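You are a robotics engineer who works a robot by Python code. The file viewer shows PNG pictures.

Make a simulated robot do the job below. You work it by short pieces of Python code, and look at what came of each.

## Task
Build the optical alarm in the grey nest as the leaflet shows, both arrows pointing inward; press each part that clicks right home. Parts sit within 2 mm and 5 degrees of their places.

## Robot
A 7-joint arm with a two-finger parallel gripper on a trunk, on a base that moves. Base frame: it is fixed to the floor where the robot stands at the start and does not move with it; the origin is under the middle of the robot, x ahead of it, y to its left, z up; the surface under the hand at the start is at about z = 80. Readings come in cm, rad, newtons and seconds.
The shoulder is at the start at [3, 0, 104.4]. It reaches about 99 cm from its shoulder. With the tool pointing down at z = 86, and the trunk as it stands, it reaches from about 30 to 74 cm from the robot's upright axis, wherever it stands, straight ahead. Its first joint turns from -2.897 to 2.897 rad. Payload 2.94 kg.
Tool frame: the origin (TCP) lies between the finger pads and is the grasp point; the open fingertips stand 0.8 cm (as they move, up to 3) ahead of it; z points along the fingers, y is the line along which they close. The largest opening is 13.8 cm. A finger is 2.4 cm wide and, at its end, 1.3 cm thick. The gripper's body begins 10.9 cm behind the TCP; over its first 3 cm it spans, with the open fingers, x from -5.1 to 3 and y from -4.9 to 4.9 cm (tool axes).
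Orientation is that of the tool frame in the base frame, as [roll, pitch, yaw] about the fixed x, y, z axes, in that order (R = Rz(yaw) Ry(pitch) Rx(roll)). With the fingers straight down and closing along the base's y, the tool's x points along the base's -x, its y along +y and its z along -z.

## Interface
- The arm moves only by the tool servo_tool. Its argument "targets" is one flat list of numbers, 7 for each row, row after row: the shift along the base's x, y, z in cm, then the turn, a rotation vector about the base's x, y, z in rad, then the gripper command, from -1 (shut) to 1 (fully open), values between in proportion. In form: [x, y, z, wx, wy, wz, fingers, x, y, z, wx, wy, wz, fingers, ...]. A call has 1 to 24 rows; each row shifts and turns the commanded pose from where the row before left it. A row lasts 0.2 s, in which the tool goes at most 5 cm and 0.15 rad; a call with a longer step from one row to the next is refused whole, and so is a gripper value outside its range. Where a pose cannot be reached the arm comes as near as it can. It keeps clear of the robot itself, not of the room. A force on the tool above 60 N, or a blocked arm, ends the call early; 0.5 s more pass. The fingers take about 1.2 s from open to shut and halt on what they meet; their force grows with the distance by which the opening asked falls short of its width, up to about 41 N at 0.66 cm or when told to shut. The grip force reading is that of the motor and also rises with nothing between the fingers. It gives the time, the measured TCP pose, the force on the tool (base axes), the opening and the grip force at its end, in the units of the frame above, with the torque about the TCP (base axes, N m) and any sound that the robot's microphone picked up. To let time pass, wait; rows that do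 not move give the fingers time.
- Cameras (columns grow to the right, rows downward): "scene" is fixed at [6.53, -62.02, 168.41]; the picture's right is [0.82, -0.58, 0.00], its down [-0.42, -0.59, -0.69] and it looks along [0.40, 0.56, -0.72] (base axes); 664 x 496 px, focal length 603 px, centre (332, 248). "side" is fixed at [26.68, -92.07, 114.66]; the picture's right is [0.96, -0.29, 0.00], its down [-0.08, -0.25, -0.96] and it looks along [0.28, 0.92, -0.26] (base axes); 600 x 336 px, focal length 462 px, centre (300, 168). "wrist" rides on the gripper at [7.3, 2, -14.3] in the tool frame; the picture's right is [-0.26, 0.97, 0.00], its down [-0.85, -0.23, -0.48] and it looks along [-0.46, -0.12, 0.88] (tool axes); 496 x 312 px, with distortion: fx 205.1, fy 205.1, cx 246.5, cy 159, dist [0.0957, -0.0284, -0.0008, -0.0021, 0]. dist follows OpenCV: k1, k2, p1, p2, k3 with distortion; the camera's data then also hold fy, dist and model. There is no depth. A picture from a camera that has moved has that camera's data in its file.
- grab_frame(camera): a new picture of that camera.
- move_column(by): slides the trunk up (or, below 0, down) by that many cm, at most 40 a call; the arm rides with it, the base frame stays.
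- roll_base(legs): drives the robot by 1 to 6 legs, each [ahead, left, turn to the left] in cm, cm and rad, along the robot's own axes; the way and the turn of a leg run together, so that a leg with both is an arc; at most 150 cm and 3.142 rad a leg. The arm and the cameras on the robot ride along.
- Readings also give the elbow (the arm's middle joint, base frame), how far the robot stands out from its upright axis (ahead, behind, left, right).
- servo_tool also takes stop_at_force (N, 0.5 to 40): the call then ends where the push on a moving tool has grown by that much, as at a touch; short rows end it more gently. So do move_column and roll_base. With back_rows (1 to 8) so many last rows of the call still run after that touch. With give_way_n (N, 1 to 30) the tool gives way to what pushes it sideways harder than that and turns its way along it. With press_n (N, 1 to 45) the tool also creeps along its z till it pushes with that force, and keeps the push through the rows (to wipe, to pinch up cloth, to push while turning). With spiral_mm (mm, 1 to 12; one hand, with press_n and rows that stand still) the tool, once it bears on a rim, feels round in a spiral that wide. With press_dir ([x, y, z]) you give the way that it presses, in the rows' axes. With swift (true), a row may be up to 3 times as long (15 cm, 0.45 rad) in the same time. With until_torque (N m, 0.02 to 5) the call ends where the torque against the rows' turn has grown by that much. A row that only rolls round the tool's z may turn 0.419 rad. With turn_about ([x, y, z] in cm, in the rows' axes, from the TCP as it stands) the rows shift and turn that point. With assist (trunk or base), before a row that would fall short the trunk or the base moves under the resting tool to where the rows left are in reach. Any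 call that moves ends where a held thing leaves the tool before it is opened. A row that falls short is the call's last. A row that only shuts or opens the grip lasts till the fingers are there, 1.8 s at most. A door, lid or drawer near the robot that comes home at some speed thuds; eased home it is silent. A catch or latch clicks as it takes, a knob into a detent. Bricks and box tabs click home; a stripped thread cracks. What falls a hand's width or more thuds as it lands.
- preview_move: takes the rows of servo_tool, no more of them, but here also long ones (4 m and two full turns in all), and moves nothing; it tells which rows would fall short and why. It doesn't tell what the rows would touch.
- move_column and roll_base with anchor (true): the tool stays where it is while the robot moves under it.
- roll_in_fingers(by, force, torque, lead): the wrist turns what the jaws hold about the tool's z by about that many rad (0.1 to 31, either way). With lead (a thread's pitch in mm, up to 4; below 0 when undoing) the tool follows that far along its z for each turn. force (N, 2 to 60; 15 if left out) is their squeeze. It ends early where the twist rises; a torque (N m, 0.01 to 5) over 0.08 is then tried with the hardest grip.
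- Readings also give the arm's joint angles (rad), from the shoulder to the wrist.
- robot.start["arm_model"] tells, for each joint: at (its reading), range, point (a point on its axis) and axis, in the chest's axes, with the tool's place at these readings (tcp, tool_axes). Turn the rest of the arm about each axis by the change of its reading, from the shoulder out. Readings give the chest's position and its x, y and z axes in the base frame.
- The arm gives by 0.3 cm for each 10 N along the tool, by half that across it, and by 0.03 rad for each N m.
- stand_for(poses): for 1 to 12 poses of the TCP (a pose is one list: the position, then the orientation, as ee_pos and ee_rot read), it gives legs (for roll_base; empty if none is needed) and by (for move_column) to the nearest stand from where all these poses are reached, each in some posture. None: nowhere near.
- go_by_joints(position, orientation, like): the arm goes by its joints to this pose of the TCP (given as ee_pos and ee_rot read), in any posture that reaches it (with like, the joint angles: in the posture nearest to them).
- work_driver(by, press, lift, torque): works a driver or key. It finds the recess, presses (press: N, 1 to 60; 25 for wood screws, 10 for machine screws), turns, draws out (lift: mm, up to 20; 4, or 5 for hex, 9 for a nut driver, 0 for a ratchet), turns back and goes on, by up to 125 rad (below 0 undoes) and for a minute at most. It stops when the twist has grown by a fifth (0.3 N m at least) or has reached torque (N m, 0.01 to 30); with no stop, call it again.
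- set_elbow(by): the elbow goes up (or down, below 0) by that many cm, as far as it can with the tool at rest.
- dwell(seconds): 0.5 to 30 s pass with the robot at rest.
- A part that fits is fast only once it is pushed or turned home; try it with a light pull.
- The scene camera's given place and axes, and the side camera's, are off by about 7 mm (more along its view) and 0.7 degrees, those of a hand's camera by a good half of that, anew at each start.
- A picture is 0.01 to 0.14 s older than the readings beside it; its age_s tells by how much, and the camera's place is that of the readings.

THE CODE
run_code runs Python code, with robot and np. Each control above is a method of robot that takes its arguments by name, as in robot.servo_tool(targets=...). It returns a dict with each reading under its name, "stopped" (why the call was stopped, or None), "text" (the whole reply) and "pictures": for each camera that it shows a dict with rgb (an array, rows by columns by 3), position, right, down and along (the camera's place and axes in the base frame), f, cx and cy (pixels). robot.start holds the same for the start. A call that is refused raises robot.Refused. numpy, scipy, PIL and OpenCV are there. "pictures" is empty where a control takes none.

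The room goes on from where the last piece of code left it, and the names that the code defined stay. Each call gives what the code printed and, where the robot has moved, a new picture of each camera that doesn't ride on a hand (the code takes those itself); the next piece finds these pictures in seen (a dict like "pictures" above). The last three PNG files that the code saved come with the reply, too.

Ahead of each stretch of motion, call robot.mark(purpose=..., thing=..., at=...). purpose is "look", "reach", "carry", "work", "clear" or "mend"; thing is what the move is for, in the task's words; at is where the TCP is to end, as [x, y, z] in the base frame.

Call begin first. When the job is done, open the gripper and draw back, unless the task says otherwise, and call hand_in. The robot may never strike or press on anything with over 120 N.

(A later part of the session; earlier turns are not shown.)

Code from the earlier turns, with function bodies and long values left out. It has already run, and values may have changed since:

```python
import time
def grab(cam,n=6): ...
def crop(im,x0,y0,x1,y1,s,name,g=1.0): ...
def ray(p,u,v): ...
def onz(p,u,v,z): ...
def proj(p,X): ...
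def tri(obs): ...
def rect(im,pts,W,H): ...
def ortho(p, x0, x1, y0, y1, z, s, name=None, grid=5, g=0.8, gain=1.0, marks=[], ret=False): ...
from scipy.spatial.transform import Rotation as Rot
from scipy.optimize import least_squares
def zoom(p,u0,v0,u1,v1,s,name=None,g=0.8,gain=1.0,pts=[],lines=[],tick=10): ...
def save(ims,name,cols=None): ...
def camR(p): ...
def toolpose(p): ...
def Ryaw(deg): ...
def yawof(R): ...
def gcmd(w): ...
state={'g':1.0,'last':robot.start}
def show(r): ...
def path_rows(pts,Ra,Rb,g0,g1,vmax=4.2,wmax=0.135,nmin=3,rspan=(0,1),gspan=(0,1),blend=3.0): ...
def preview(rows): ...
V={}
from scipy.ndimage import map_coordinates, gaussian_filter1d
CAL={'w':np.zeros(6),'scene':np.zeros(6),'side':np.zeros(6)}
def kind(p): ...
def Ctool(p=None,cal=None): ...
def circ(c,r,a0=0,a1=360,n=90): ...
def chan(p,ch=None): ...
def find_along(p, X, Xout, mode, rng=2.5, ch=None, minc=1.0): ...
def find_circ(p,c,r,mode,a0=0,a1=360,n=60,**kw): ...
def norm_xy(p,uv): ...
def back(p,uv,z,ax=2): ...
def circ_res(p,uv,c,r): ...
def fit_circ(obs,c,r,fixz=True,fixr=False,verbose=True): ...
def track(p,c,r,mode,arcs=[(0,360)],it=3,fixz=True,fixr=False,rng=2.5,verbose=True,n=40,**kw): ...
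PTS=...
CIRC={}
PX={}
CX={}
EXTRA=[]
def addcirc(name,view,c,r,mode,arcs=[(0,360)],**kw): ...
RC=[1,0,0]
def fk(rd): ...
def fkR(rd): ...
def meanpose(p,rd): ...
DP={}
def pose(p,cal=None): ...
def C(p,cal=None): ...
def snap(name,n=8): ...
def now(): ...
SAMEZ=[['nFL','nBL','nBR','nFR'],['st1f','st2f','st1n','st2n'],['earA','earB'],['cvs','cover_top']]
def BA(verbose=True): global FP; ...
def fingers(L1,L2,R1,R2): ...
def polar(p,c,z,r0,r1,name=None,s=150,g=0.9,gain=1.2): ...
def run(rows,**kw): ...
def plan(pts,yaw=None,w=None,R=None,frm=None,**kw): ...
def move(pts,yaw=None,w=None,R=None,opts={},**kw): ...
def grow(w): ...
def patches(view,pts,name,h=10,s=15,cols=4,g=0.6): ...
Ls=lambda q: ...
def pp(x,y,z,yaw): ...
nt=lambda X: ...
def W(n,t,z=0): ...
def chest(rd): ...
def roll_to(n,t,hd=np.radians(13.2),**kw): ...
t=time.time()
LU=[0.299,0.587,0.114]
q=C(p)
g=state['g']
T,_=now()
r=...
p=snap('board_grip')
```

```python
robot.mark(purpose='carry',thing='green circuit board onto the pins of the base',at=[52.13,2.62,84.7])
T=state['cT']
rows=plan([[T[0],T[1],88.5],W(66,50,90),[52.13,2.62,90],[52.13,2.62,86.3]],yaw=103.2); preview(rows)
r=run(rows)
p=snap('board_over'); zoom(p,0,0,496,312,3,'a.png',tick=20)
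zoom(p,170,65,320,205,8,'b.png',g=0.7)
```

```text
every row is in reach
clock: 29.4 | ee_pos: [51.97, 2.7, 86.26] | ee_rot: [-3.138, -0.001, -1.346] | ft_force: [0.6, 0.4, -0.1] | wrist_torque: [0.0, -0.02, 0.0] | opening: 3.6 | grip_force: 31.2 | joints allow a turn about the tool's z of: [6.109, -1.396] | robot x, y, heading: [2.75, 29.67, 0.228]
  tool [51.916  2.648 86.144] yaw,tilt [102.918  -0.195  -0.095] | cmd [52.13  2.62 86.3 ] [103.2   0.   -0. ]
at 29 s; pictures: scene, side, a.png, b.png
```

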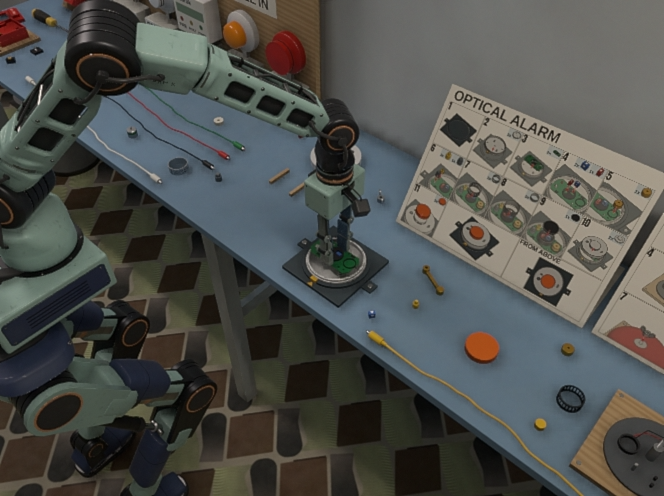

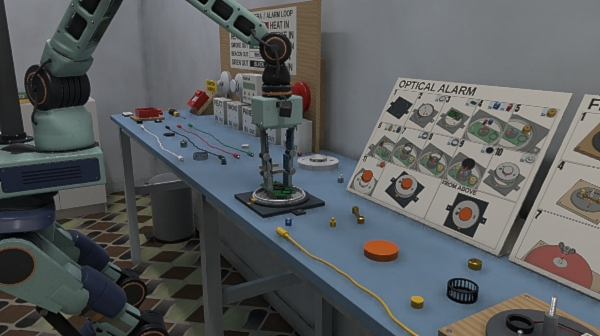

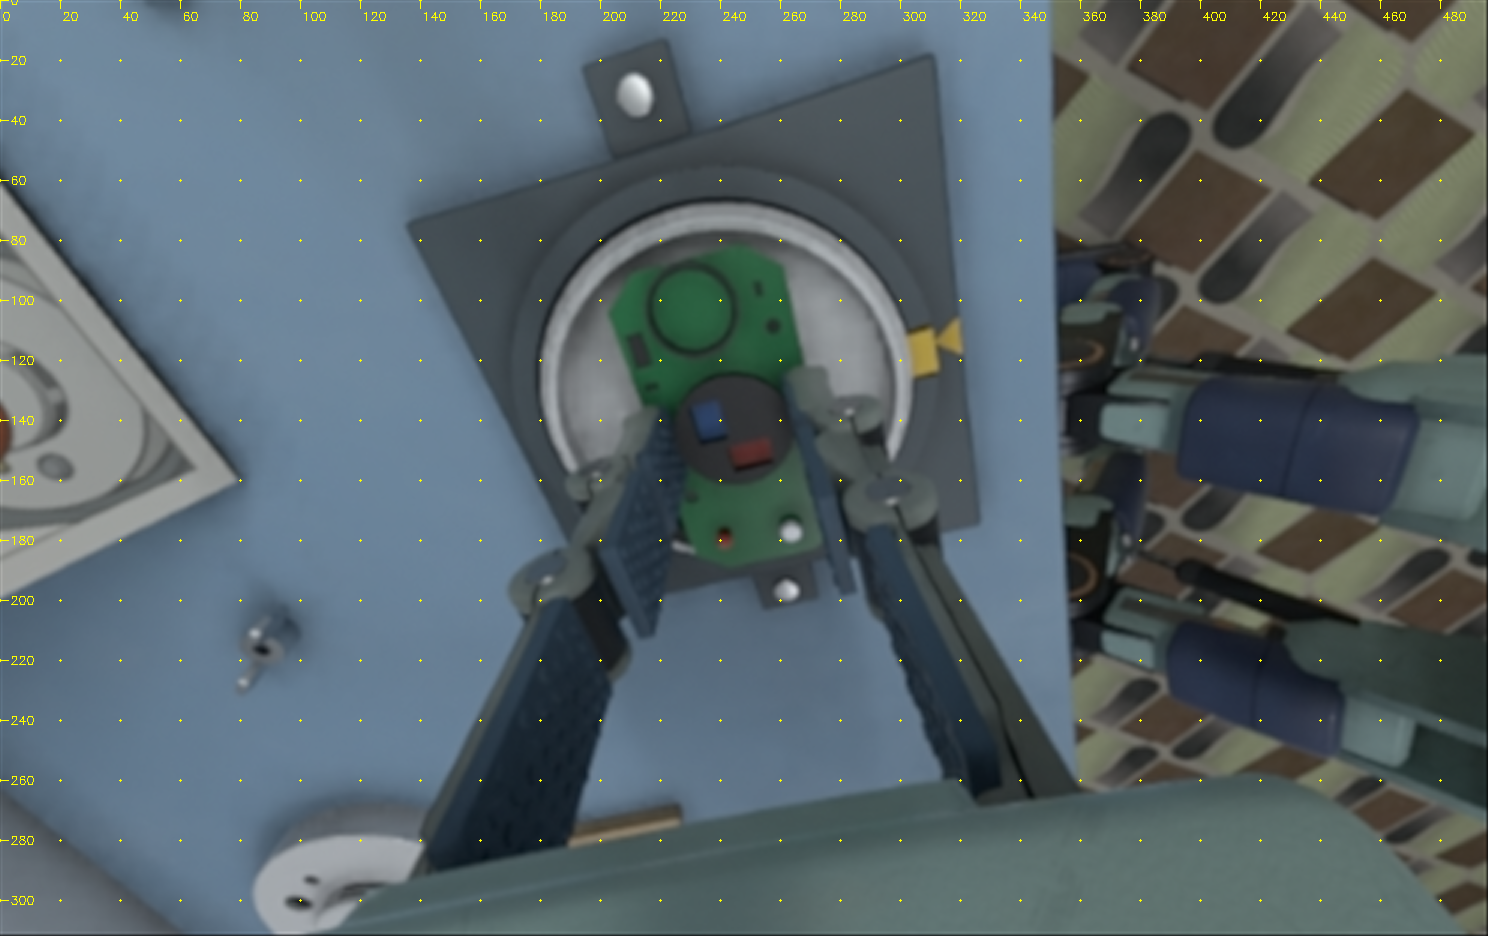

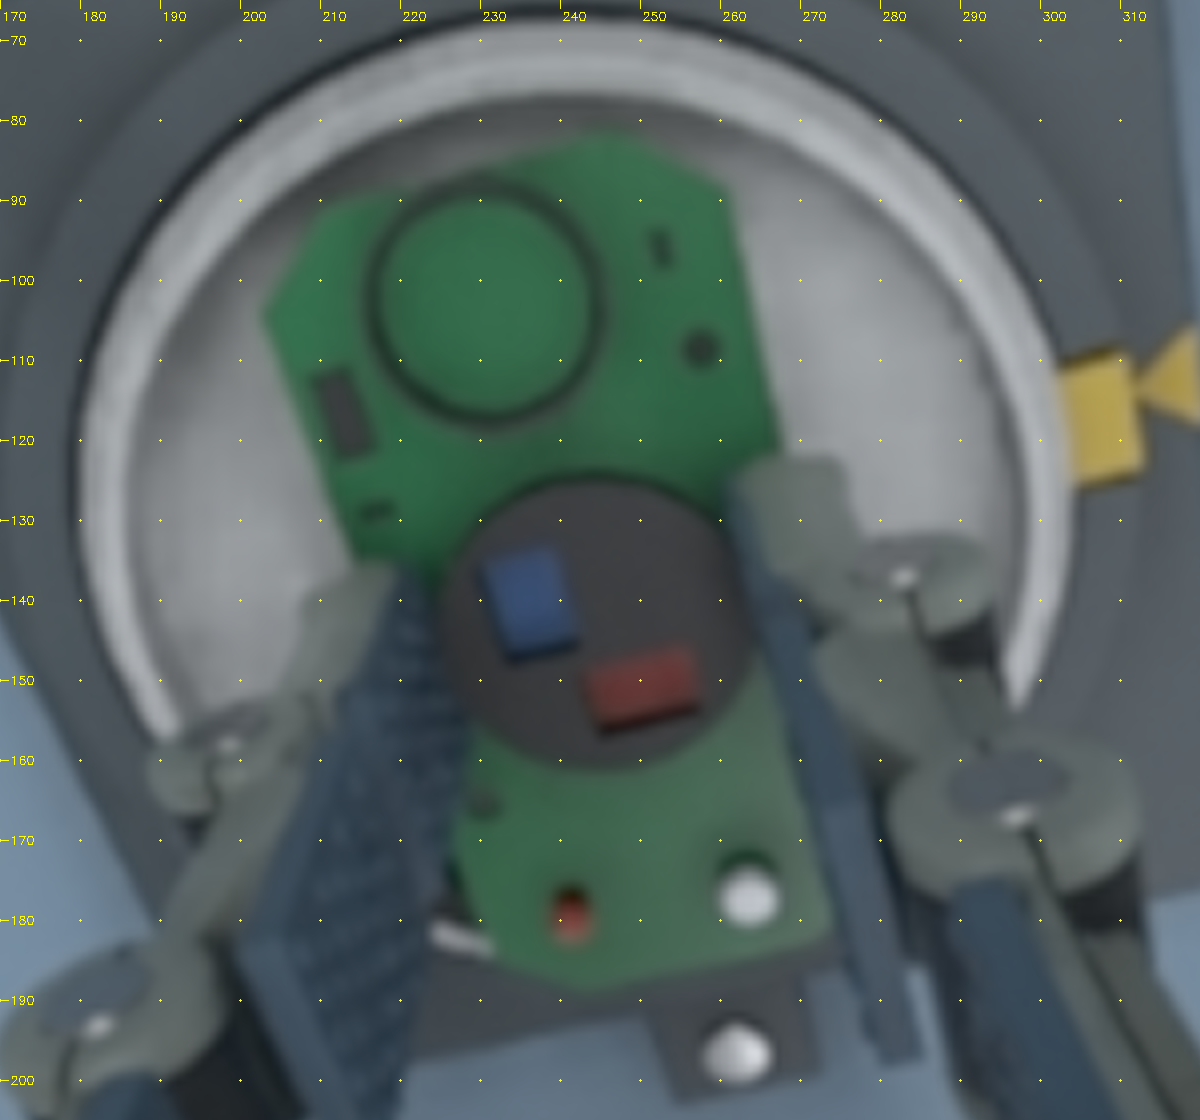

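```python
EDG=[('nFL','nBL'),('nBL','nBR'),('nBR','nFR'),('nFR','nFL')]
def samp(p,uv): 
    return np.stack([map_coordinates(p['f32'][...,k],[uv[:,1],uv[:,0]],order=1,mode='nearest') for k in range(3)],1)
def nest_edges(view,rng=3):
    q=C(view); nc=np.mean([PX[k] for k in('nFL','nBL','nBR','nFR')],0); out=[]
    for a,b in EDG:
        Pa,Pb=PX[a],PX[b]; o=(Pa+Pb)/2-nc; o/=np.linalg.norm(o)
        if (q['position']-Pa)@o>0.4: continue
        for s0,s1 in((0.03,0.38),(0.62,0.97)):
            X=Pa+np.linspace(s0,s1,10)[:,None]*(Pb-Pa)
            uv=find_along(q,X,X+0.1*o,'up',rng=rng,ch=LU,minc=4)
            if len(uv)==0: continue
            Xb=back(q,uv,Pa[2]); co=samp(q,proj(q,Xb+0.45*o)); ci=samp(q,proj(q,Xb-0.45*o))
            ok=(co[:,2]-co[:,0]>28)&(co[:,2]>95)&(ci[:,2]-ci[:,0]<19)&(ci[:,2]-ci[:,0]>3)&(ci[:,2]<115)
            if ok.sum()>1: out.append((a,b,uv[ok]))
    return out
def line_res(q,uv,Pa,Pb):
    X=back(q,uv,Pa[2]); d=(Pb-Pa)/np.linalg.norm(Pb-Pa); F=Pa+((X-Pa)@d)[:,None]*d
    u0=proj(q,F); t=proj(q,F+0.01*d)-u0; t/=np.linalg.norm(t,axis=1)[:,None]
    return (uv-u0)[:,0]*t[:,1]-(uv-u0)[:,1]*t[:,0]
LINES={}
def ex_lines(cal,G):
    r=[]
    for v,L in LINES.items():
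        q=C(v,cal)
        for a,b,uv in L: r.append(line_res(q,uv,G[a],G[b])/0.2*np.sqrt(min(1,3/len(uv))))
    return np.concatenate(r)
EXTRA[:]=[ex_lines]
PTS['nFR']['board_over']=(311.3,17.6);PTS['nBR']['board_over']=(134.8,75);PTS['nFL']['board_over']=(327,174.5)
PTS['scrR']['board_over']=(211.5,31.5);PTS['scrL']['board_over']=(262.0,196.8)
for v in('board_over','base_done','base_in2','base_over','start'): LINES[v]=nest_edges(v)
PTS['pin1']={'base_in2':(205.9,133.9),'base_done':(219.6,105.7)}
del PTS['pin1']
p=V['board_over']
zoom(p,120,0,340,215,5,'a.png',pts=np.concatenate([l[2] for l in LINES['board_over']]))
patches('board_over',[PTS[k]['board_over'] for k in('nFR','nBR','nFL','scrR','scrL')]+[proj(C(p),PX[k]) for k in('lfBL','cvs','st1n')],'b.png')
save([zoom(V[v],u-10,w-10,u+10,w+10,18,g=1.5,gain=1.4,tick=5) for v,u,w in[('base_in2',207,131),('base_in2',271,156),('base_grip',207,131),('base_grip',271,156),('base_done',220,105),('base_done',263,124),('scene3',339,271),('scene3',334,250)]],'c.png',4)
```

```text
at 29 s; pictures: a.png, b.png, c.png
```

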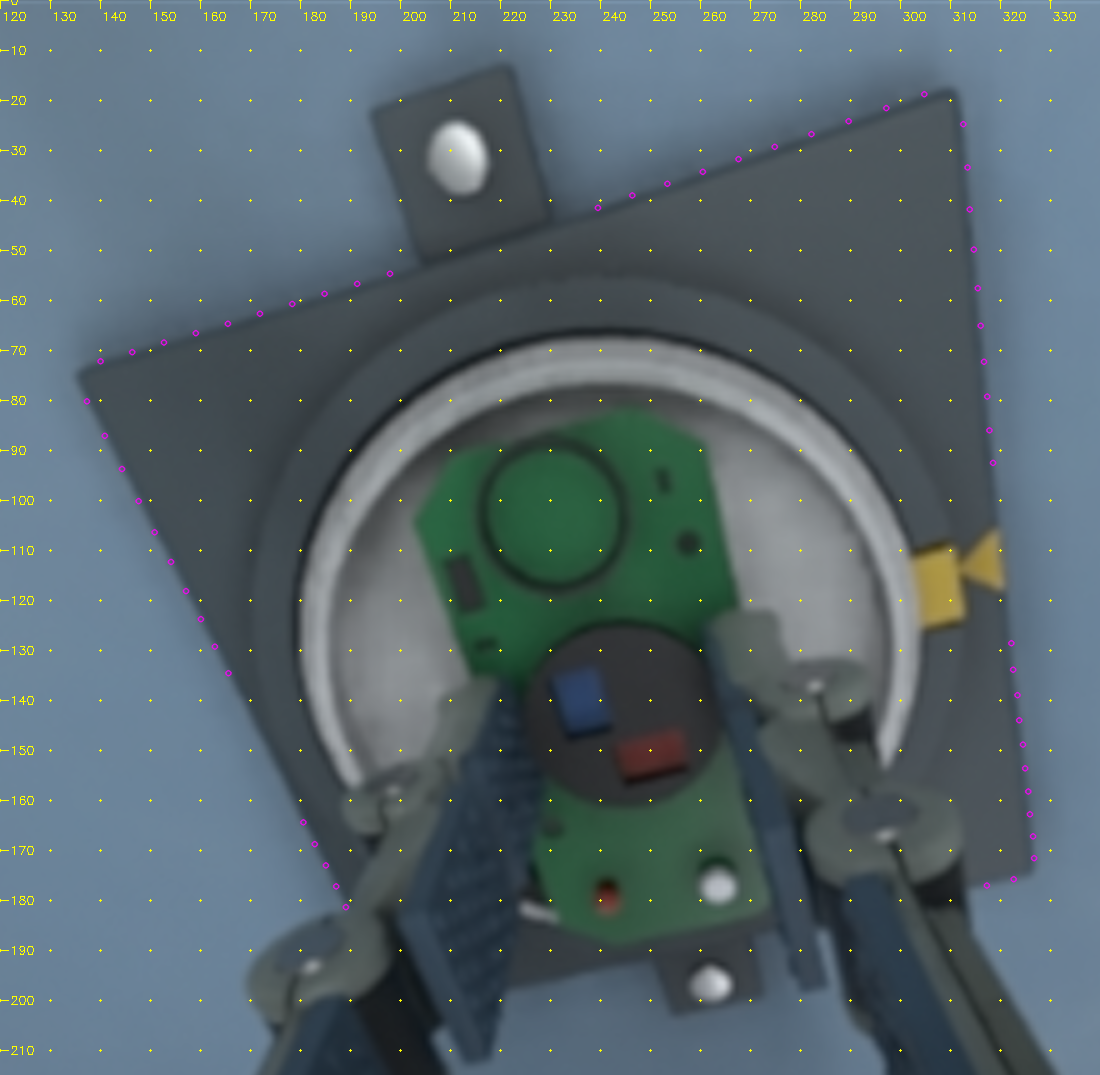

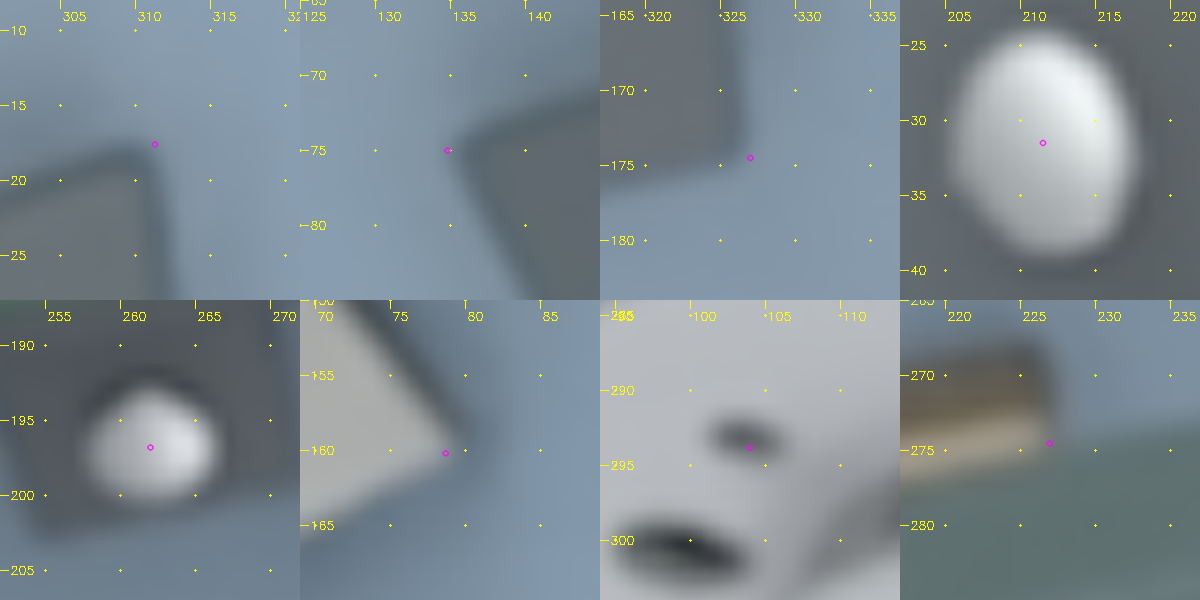

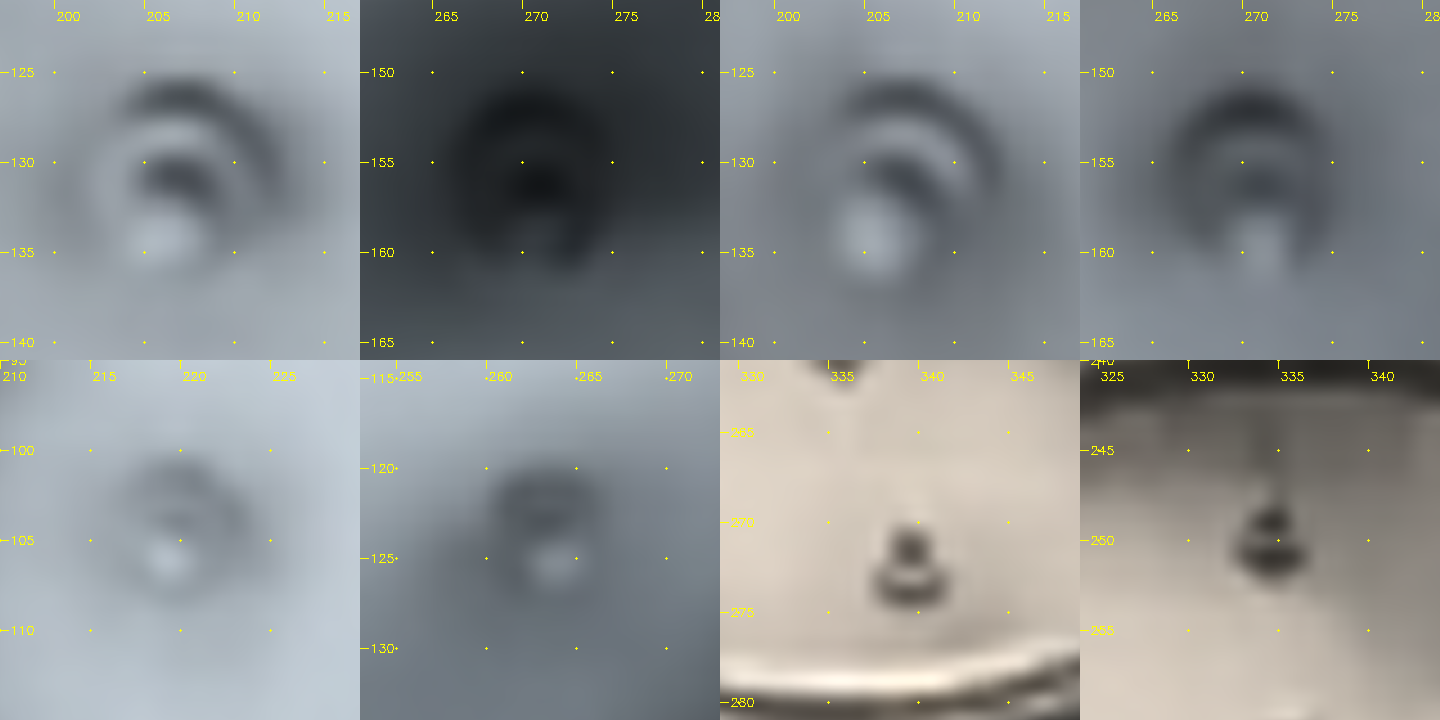

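```python
PTS['nFL']['board_over']=(326.7,174.6); PTS['nFR']['board_over']=(311.8,17.6); PTS['nBR']['board_over']=(135.0,74.7)
PTS['cvs']['board_over']=(103.5,293.2); PTS['lfBL']['board_over']=(79.3,160.2)
PTS['pin1']={'base_in2':(205.8,134.2),'base_done':(219.2,106.1),'scene3':(339.5,269.3)}
PTS['pin2']={'base_in2':(271.2,159.2),'base_done':(263.8,125.3),'scene3':(334.5,247.2)}
PTS['so0']={'base_in2':(243.7,143.6),'base_done':(244.6,113.7),'scene3':(335.3,259.3)}
SAMEZ.append(['pin1','pin2'])
del CIRC['rim']
addcirc('rim_in','base_done',[52.13,2.62,82.25],5.33,'up',ch=LU)
addcirc('rim_in','base_in2',[52.13,2.62,82.25],5.33,'up',[(-55,80),(125,260)],ch=LU)
addcirc('rim_in','board_over',[52.13,2.62,82.25],5.33,'up',[(165,375)],ch=LU)
for k,uv in {'bdH2':(231.9,160.0),'bdSw':(263.7,171.3),'bdLed':(242.4,174.4),'bdC2':(233,178.7)}.items(): PTS[k]['board_lo']=uv
PTS['bdH1']={'board_hi':(253.6,99.0),'board_lo':(257.3,105.2)}; SAMEZ[-2]=['bdC1','bdC2','bdH1','bdH2']
print(SAMEZ)
t=time.time(); BA(); print(time.time()-t)
T,Rt=pose('board_over'); ct=Ctool('board_over')
Ht=back(ct,[(257.6,108.6),(230.4,165.3)],3.05); print(Ht)
Hw=T+Ht@Rt.T; Pw=np.array([PX['pin1'],PX['pin2']]); print(Hw,Pw)
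ang=lambda P: np.degrees(np.arctan2(*(P[1]-P[0])[[1,0]]))
print('len',np.linalg.norm((Hw[1]-Hw[0])[:2]),np.linalg.norm((Pw[1]-Pw[0])[:2]),'ang',ang(Hw),ang(Pw),'shift',(Pw-Hw).mean(0))
c,r_,uv=track(ct,[0,0,2.7],1.8,'up',[(120,240)],ch=LU,fixr=True); print(T+Rt@c, T,yawof(Rt))
c,r_,uv=track(ct,[0,0,2.85],1.8,'valley',[(-50,50)],ch=LU,fixr=True); print(T+Rt@c)
```

```text
circle [52.075  2.614 82.25 ] r 5.297 n 40 rms 0.07
  circle [52.081  2.643 82.25 ] r 5.313 n 30 rms 0.10
  circle [52.115  2.586 82.25 ] r 5.297 n 23 rms 0.07
[['nFL', 'nBL', 'nBR', 'nFR'], ['st1f', 'st2f', 'st1n', 'st2n'], ['earA', 'earB'], ['cvs', 'cover_top'], ['nest_out', 'nest_in'], ['scrL', 'scrR'], ['bdC1', 'bdC2', 'bdH1', 'bdH2'], ['pin1', 'pin2']]
fing [ 6.961  7.061  0.795 -2.497] [ 0.  -0.1 -0.1  0.1  0.3  0.6 -0.3 -0.4  0.1  0.  -0.1 -0.2  0.   0.5 -0.2 -0.9]
nFL [42.912  8.118 80.854] [-0.5  0.  -0.4 -0.2 -0.1 -0.1  0.8 -1.6  0.9 -2.4  0.6  0.2]
nBL [57.709 11.546 80.854] [ 0.1  0.6 -0.3  0.2 -0.  -0.   0.5  0.2  0.3  0.3  0.4  0.2  0.4  0.4  0.2  0.1]
nBR [61.073 -2.936 80.857] [ 0.1  0.2  0.4 -0.5  0.5  0.2 -0.1  0.2 -0.1  0.4  0.1  0.2 -0.9 -0.8]
nFR [46.313 -6.393 80.856] [-0.3 -0.3  0.3  0.4 -0.2  0.  -1.2 -1.2 -1.6 -1.6 -0.9 -0.5 -0.  -1.2]
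scrL [50.199 11.103 80.639] [ 0.2  0.3 -0.1  0.   0.1  0.2 -0.1 -0.2  0.  -0.2  0.1  0.1  0.3  0.1 -0.2 -0.1]
st1f [61.489 26.687 80.761] [ 0.1  0.   0.  -0.   0.3 -0.1 -0.1  0.  -0.1 -0.3  0.2  0. ]
st2f [60.022 32.903 80.764] [ 0.4 -0.3  0.   0.   0.2 -0.1 -0.4 -0.3  0.2  0.1]
st2n [54.115 31.543 80.759] [-0.   0.7  0.1 -0.  -0.5 -0.1  0.   0.  -0.2 -0. ]
cvs [73.672 26.852 81.612] [ 0.   0.1  0.  -0.2  0.3  0.1  0.1  0.2]
lfTL [ 83.966   8.975 106.407] [ 0. -0. -0.  0.]
lfBR [ 79.715 -35.342  80.228] [ 0. -0. -0.  0.]
lfBL [69.409  5.33  80.499] [-0.4  0.7 -0.4 -0.3  0.3 -0.2 -0.1  0.1 -0.4 -0. ]
st1n [55.605 25.324 80.758] [ 0.1 -0.2 -0.1  0.1 -0.2  0.4  0.2  0.1 -0.1  0. ]
earA [48.885 11.76  80.291] [ 0.1  0.1 -0.2  0.2 -0.2 -0.2  0.1 -0.1  0.  -0. ]
earB [51.125 12.289 80.291] [ 0.   0.1 -0.1 -0.1  0.1  0. ]
nBLb [57.711 11.548 79.99 ] [-0.   0.2 -0.  -0.5]
scrR [54.115 -5.828 80.639] [ 0.4  0.2 -0.1 -0.  -0.1 -0.1  0.1 -0.2]
bdH2 [58.484 76.701 80.009] [ 0.   0.2  0.1  0.1  0.  -0.1]
bdSw [55.33  77.963 80.462] [-0.  -0.1  0.   0.1  0.1 -0.2 -0.  -0.1]
bdChip [54.523 76.424 80.091] [-0.   0.1  0.2  0.1  0.2  0.1]
bdC1 [53.692 78.034 80.009] [ 0.2  0.2  0.  -0.2]
bdC2 [58.574 78.986 80.011] [-0.3 -0.4 -0.2  0.2  0.1  0.1]
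bdLed [57.518 78.165 80.519] [ 0.1 -0.1 -0.1  0.  -0.  -0.1]
redArrow [69.349 42.326 81.393] [-0.   0.1  0.   0.1  0.1  0. ]
pin1 [50.901 -0.378 82.318] [-0.1  0.1  0.3 -0.1  0.   0.2]
pin2 [53.457  4.978 82.317] [-0.   0.4  0.1 -0.4 -0.1  0.1]
so0 [52.07   2.631 81.8  ] [-0.2 -0.   0.3 -0.1  0.2 -0.1]
bdH1 [55.726 71.379 80.009] [ 0. -0. -0.  0.]
base_rim [49.473 25.906 81.211  5.457] ['start 0.25', 'base_hi 0.11', 'scene 0.25', 'base_lo 0.21']
cover_top [71.139 29.758 81.612  6.012] ['start 0.09', 'base_hi 0.16', 'scene 0.13']
mesh_top [39.485 48.289 81.721  2.189] ['start 0.11', 'base_hi 0.09', 'scene 0.19']
nest_out [52.167  2.67  81.286  6.811] ['scene 0.07', 'base_hi 0.16', 'start 0.10', 'base_over 0.29']
nest_in [52.168  2.671 81.278  5.886] ['scene 0.19', 'base_hi 0.19', 'start 0.09']
lid_top [31.869 88.638 80.671  2.165] ['board_hi 0.10', 'scene 0.10']
rim_in [52.099  2.622 82.238  5.294] ['base_done 0.16', 'base_in2 0.18', 'board_over 0.11']
base_done [ 0.028  0.009 -0.05 ] [-0.124 -0.416  0.641] [52.27   2.591 93.038]
base_hi [-0.009  0.065  0.026] [ 1.041  1.111 -1.271] [49.472 25.541 91.107]
base_in2 [ 0.049 -0.061  0.026] [0.46  0.289 0.178] [52.304  2.664 83.785]
base_lo [-0.039  0.002  0.025] [-0.046 -0.049  0.454] [49.468 25.741 84.01 ]
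base_over [-0.057 -0.013 -0.031] [0.029 0.045 0.412] [52.104  2.432 85.177]
board_hi [-0.014  0.026 -0.003] [-0.124 -0.39   0.211] [56.792 74.128 87.673]
board_lo [-0.017 -0.031 -0.026] [-0.073  0.022  0.062] [57.062 74.296 84.072]
board_over [-0.021  0.01   0.022] [ 0.095 -0.216 -0.553] [51.895  2.658 86.166]
rolled1 [ 0.038 -0.002  0.001] [-0.313 -0.043  0.128] [53.164 43.534 93.061]
start [ 0.042 -0.003  0.002] [-0.468 -0.322 -0.738] [ 38.605  24.188 107.829]
{'w': array([ 0.08 , -0.148,  0.195,  0.001,  0.003,  0.003]), 'scene': array([-0.021, -0.34 , -1.012, -0.005, -0.006, -0.001]), 'side': array([ 0.069,  0.378, -0.061,  0.002,  0.013,  0.002])} sd [0.02  0.034 0.084 0.001 0.001 0.001] mount [  7.172   2.097 -14.199]
25.48553705215454
[[ 2.545  1.879  3.05 ]
 [-2.102 -1.981  3.05 ]]
[[50.642 -0.246 83.116]
 [53.369  5.144 83.117]] [[50.901 -0.378 82.318]
 [53.457  4.978 82.317]]
len 6.04066627312665 5.934264616733237 ang 63.16575316345872 64.48719473743203 shift [ 0.173 -0.149 -0.799]
  circle [-0.15  -0.007  2.7  ] r 1.800 n 13 rms 0.07
[51.879  2.802 83.466] [51.895  2.658 86.166] [102.886  -0.207  -0.09 ]
  circle [-0.161 -0.005  2.85 ] r 1.800 n 11 rms 0.35
[51.875  2.812 83.316]
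at 29 s; pictures: none, as the robot has not moved
```

```python
for k in('nFL','nFR','nBL','nBR'):
    for v in('base_over','base_in2','base_done','board_over'): PTS[k].pop(v,None)
BA(False)
ct=Ctool('board_over')
for e in([(202.4,104.5),(213.6,134.5),(231.3,184.3)],[(260.9,88.3),(267.8,121)]):
    X=back(ct,e,3.0); print(X,np.degrees(np.arctan2(X[0,1]-X[-1,1],X[0,0]-X[-1,0])))
def register(view,extra=None,verbose=True):
    p=V[view]; DP.pop(view,None)
    for it in range(2):
        L=nest_edges(view,3.5 if it==0 else 1.8)
        def f(x):
            q=C(view,dict(CAL,dp={view:x})); r=[x/np.array([.08,.08,.06,.001,.001,.001])]
            for a,b,uv in L: r.append(line_res(q,uv,PX[a],PX[b])/0.2*np.sqrt(min(1,3/len(uv))))
            if extra: r.append(extra(q))
            return np.concatenate(r)
        s=least_squares(f,DP.get(view,np.zeros(6)),loss='soft_l1',x_scale=[.1,.1,.1,.001,.001,.001]); DP[view]=s.x
    T,R=pose(view)
    if verbose: print('reg',view,[(a[1:]+b[1:],len(uv)) for a,b,uv in L],'d',s.x[:3],'rms %.2f'%np.sqrt(np.mean(s.fun[6:]**2)),'T',T,yawof(R))
    return T,R
def nudge(d,dyaw=0,w=None,**kw):
    return plan(state['cT']+np.array(d) if np.ndim(d)==1 else [state['cT']+np.array(x) for x in d],R=Rot.from_euler('z',dyaw,degrees=True).as_matrix()@state['cR'],w=w,**kw)
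r=run(nudge([0.19,-0.15,-0.5],1.0,nmin=2))
p=snap('board_near'); T,Rt=register('board_near')
Ht=back(Ctool(),[(257.6,108.6),(230.4,165.3)],3.08); Hw=T+Ht@Rt.T; Pw=np.array([PX['pin1'],PX['pin2']]); print(Pw-Hw, CX['rim_in'], T+Rt@[-0.15,0,2.7])
zoom(p,195,75,295,190,11,'b.png',g=0.55,tick=5,pts=proj(C(p),Pw))
```

```text
{'w': array([ 0.084, -0.149,  0.199,  0.001,  0.003,  0.003]), 'scene': array([-0.015, -0.335, -0.984, -0.005, -0.006, -0.001]), 'side': array([ 0.089,  0.374, -0.039,  0.002,  0.013,  0.002])} sd [0.02  0.034 0.084 0.001 0.001 0.001] mount [  7.17    2.101 -14.195]
[[ 4.069 -2.437  3.   ]
 [ 1.352 -2.453  3.   ]
 [-4.235 -2.549  3.   ]] 0.776240746413665
[[4.043 2.513 3.   ]
 [1.287 2.475 3.   ]] 0.7864025723619532
clock: 30.1 | ee_pos: [52.16, 2.4, 85.82] | ee_rot: [-3.14, -0.001, -1.329] | ft_force: [0.6, 0.4, 0.5] | wrist_torque: [-0.01, 0.03, -0.01] | opening: 3.6 | grip_force: 31.6 | joints allow a turn about the tool's z of: [6.109, -1.396] | robot x, y, heading: [2.75, 29.67, 0.228]
  tool [52.204  2.421 85.733] yaw,tilt [103.905  -0.095  -0.081] | cmd [52.32  2.47 85.8 ] [104.2   0.   -0. ]
reg board_near [('FLBL', 2), ('BLBR', 4), ('BLBR', 10), ('BRFR', 10), ('BRFR', 10), ('FRFL', 10), ('FRFL', 10)] d [-0.06   0.05   0.023] rms 0.22 T [52.144  2.471 85.756] [103.906  -0.101  -0.089]
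[[-0.035  0.068 -0.356]
 [-0.115 -0.026 -0.352]] [52.096  2.62  82.251  5.289] [52.113  2.613 83.056]
at 30 s; pictures: scene, side, b.png
```

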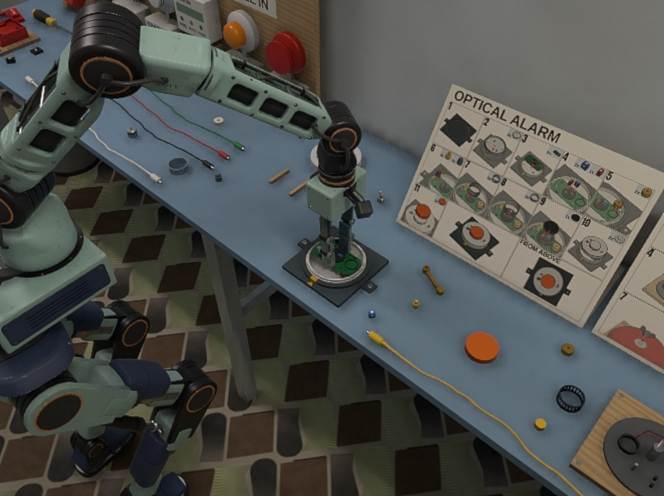

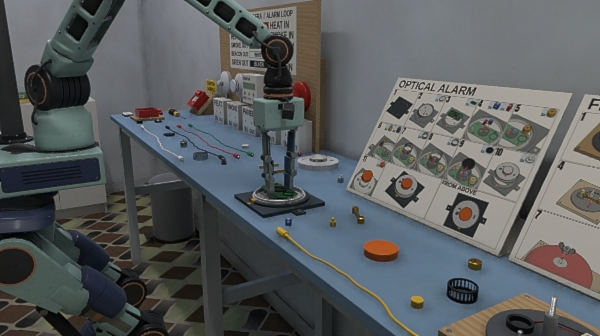

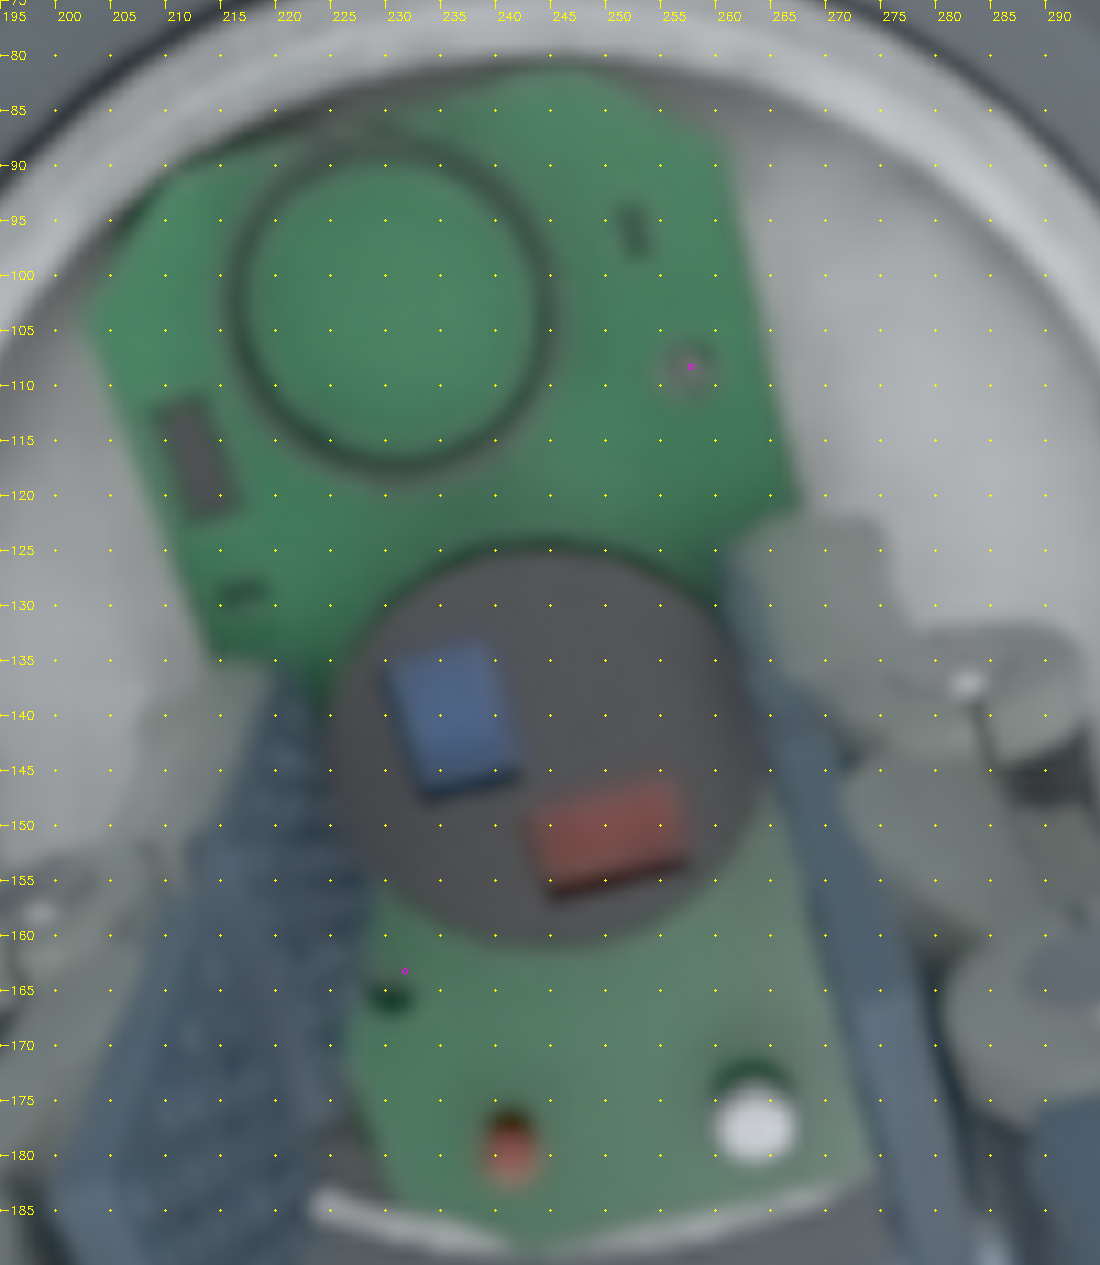

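```python
g=state['g']
r=run([[-0.03,0.01,-0.15,0,0,0,g]]+[[0,0,-0.15,0,0,0,g]]*10,stop_at_force=6)
p=snap('board_in'); T,Rt=register('board_in'); print(T+Rt@[-0.15,0,2.7])
zoom(p,195,75,295,190,11,'b.png',g=0.55,tick=5,pts=proj(C(p),Pw))
```

```text
clock: 32.8 | ee_pos: [52.12, 2.56, 84.79] | ee_rot: [-3.14, -0.001, -1.329] | ft_force: [-0.1, 0.1, 0.5] | wrist_torque: [0.01, -0.01, -0.02] | opening: 3.6 | grip_force: 32.0 | joints allow a turn about the tool's z of: [6.109, -1.396] | robot x, y, heading: [2.75, 29.67, 0.228] | stopped in row 11: the force on the tool changed by as much as was asked; the commanded pose now lies on the row's line, as far along as the tool got
STOPPED stopped in row 11: the force on the tool changed by as much as was asked; the commanded pose now lies on the row's line, as far along as the tool got
  tool [52.173  2.477 84.722] yaw,tilt [103.844  -0.098  -0.061] | cmd [52.29  2.48 84.15] [104.2   0.   -0. ]
reg board_in [('FLBL', 3), ('BLBR', 3), ('BLBR', 10), ('BRFR', 10), ('BRFR', 10), ('FRFL', 10), ('FRFL', 10)] d [-0.027  0.047  0.057] rms 0.31 T [52.146  2.524 84.779] [103.915  -0.111  -0.072]
[52.115  2.666 82.079]
at 33 s; pictures: scene, side, b.png
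```

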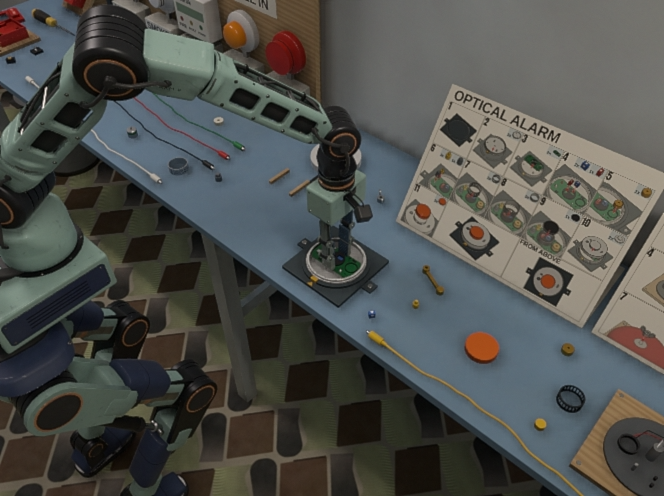

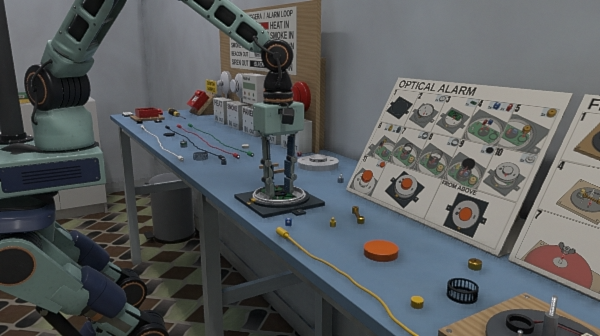

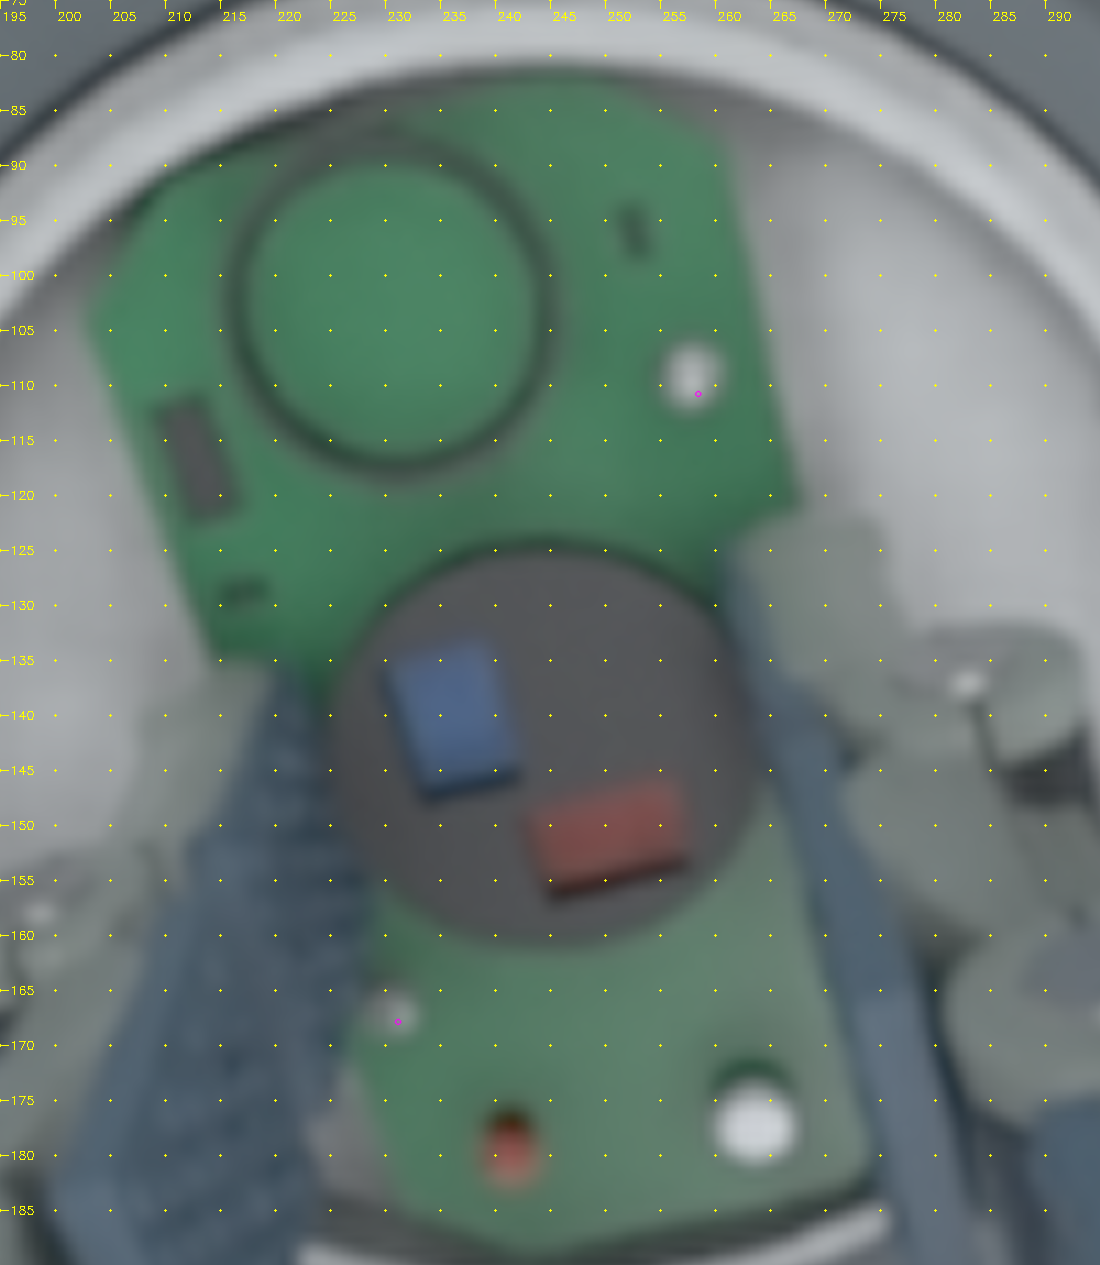

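```python
robot.mark(purpose='work',thing='press the circuit board home',at=[52.15,2.5,84.7])
g=state['g']
r=run([[0,0,-0.25,0,0,0,g]]*5+[[0,0,0,0,0,0,g]]*2)
p=snap('board_press'); T,Rt=register('board_press'); print(r.keys())
```

```text
clock: 34.2 | ee_pos: [52.13, 2.56, 84.77] | ee_rot: [-3.138, -0.004, -1.33] | ft_force: [-4.0, 1.1, 24.4] | mean force: [-3.3, 1.63, 23.58] | wrist_torque: [0.04, 0.22, 0.0] | opening: 3.6 | grip_force: 32.3 | joints allow a turn about the tool's z of: [6.109, -1.396] | robot x, y, heading: [2.75, 29.67, 0.228]
  tool [52.195  2.485 84.751] yaw,tilt [103.836  -0.227  -0.24 ] | cmd [52.173  2.477 83.472] [103.844  -0.098  -0.061]
reg board_press [('FLBL', 3), ('BLBR', 3), ('BLBR', 10), ('BRFR', 9), ('BRFR', 10), ('FRFL', 10), ('FRFL', 10)] d [-0.041  0.043  0.011] rms 0.31 T [52.153  2.528 84.762] [103.883  -0.238  -0.245]
dict_keys(['stopped', 'text', 'clock', 'ee_pos', 'ee_rot', 'ft_force', 'mean force', 'wrist_torque', 'opening', 'grip_force', 'joint angles', 'elbow', "joints allow a turn about the tool's z of", 'trunk travel left (down, up)', 'robot x, y, heading', 'stands out', 'chest position', 'chest axes', 'pictures'])
at 34 s; pictures: scene, side
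```

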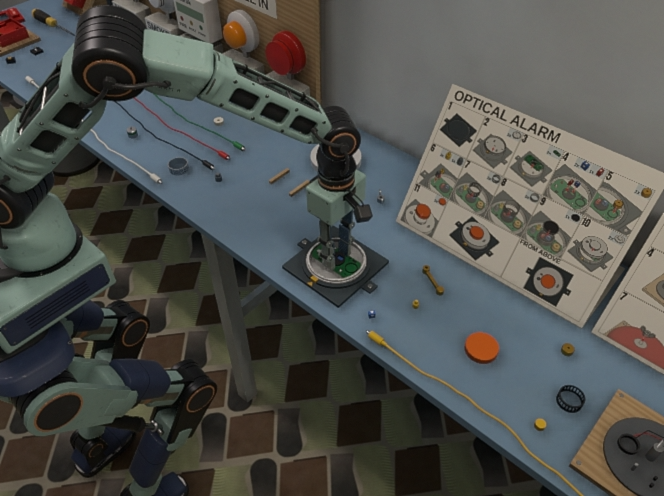

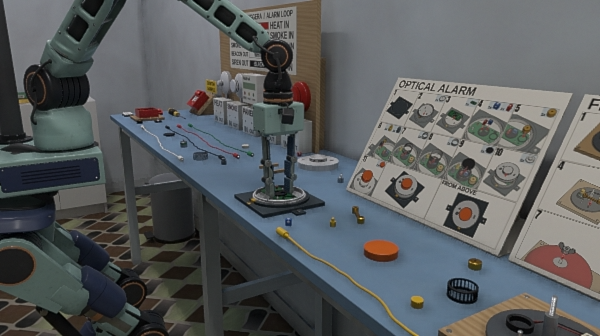

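```python
robot.mark(purpose='clear',thing='circuit board',at=[52.15,2.5,87.5])
g=state['g']; go=gcmd(4.4)
r=run([[0,0,0.7,0,0,0,g],[0,0,0.58,0,0,0,g],[0,0,0,0,0,0,go],[0,0,1.0,0,0,0,go],[0,0,1.5,0,0,0,go],[0,0,0.6,0,0,0,go]])
p=snap('board_done'); register('board_done')
zoom(p,195,65,295,180,11,'a.png',g=0.55,tick=5)
robot.mark(purpose='reach',thing='blue optic with the arrow',at=[50.25,-11.4,83.5])
r=move([[50.3,-11.0,87.8],[50.25,-11.4,85.2]],yaw=67,w=2.6)
p=snap('blue_hi'); q=C(p)
zoom(p,0,0,496,312,3,'b.png',tick=20)
save([ortho(q,48,52.5,-13.5,-9,81.35,150,grid=0.5,g=0.6),zoom(p,222,117,267,162,15,g=0.6,tick=5)],'c.png')
```

```text
clock: 36.0 | ee_pos: [52.23, 2.49, 88.07] | ee_rot: [3.139, 0.0, -1.329] | ft_force: [0.2, 0.4, -0.7] | wrist_torque: [-0.02, -0.01, -0.01] | opening: 4.33 | grip_force: 0.1 | joints allow a turn about the tool's z of: [6.109, -1.396] | robot x, y, heading: [2.75, 29.67, 0.228]
  tool [52.183  2.483 87.983] yaw,tilt [103.938   0.162   0.03 ] | cmd [52.173  2.477 87.852] [103.844  -0.098  -0.061]
reg board_done [('FLBL', 2), ('FLBL', 3), ('BLBR', 10), ('BRFR', 10), ('BRFR', 10), ('FRFL', 10), ('FRFL', 10)] d [-0.032  0.078 -0.052] rms 0.34 T [52.152  2.561 87.931] [103.902   0.155   0.026]
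clock: 38.1 | ee_pos: [50.28, -11.42, 85.37] | ee_rot: [3.139, 0.005, -1.969] | ft_force: [0.2, 0.4, 0.1] | wrist_torque: [0.0, 0.0, 0.01] | opening: 2.58 | grip_force: 0.0 | joints allow a turn about the tool's z of: [5.411, -1.571] | robot x, y, heading: [2.75, 29.67, 0.228]
  tool [ 50.269 -11.433  85.31 ] yaw,tilt [67.292  0.046  0.307] | cmd [ 50.25 -11.4   85.2 ] [67.  0. -0.]
at 38 s; pictures: scene, side, a.png, b.png, c.png
```

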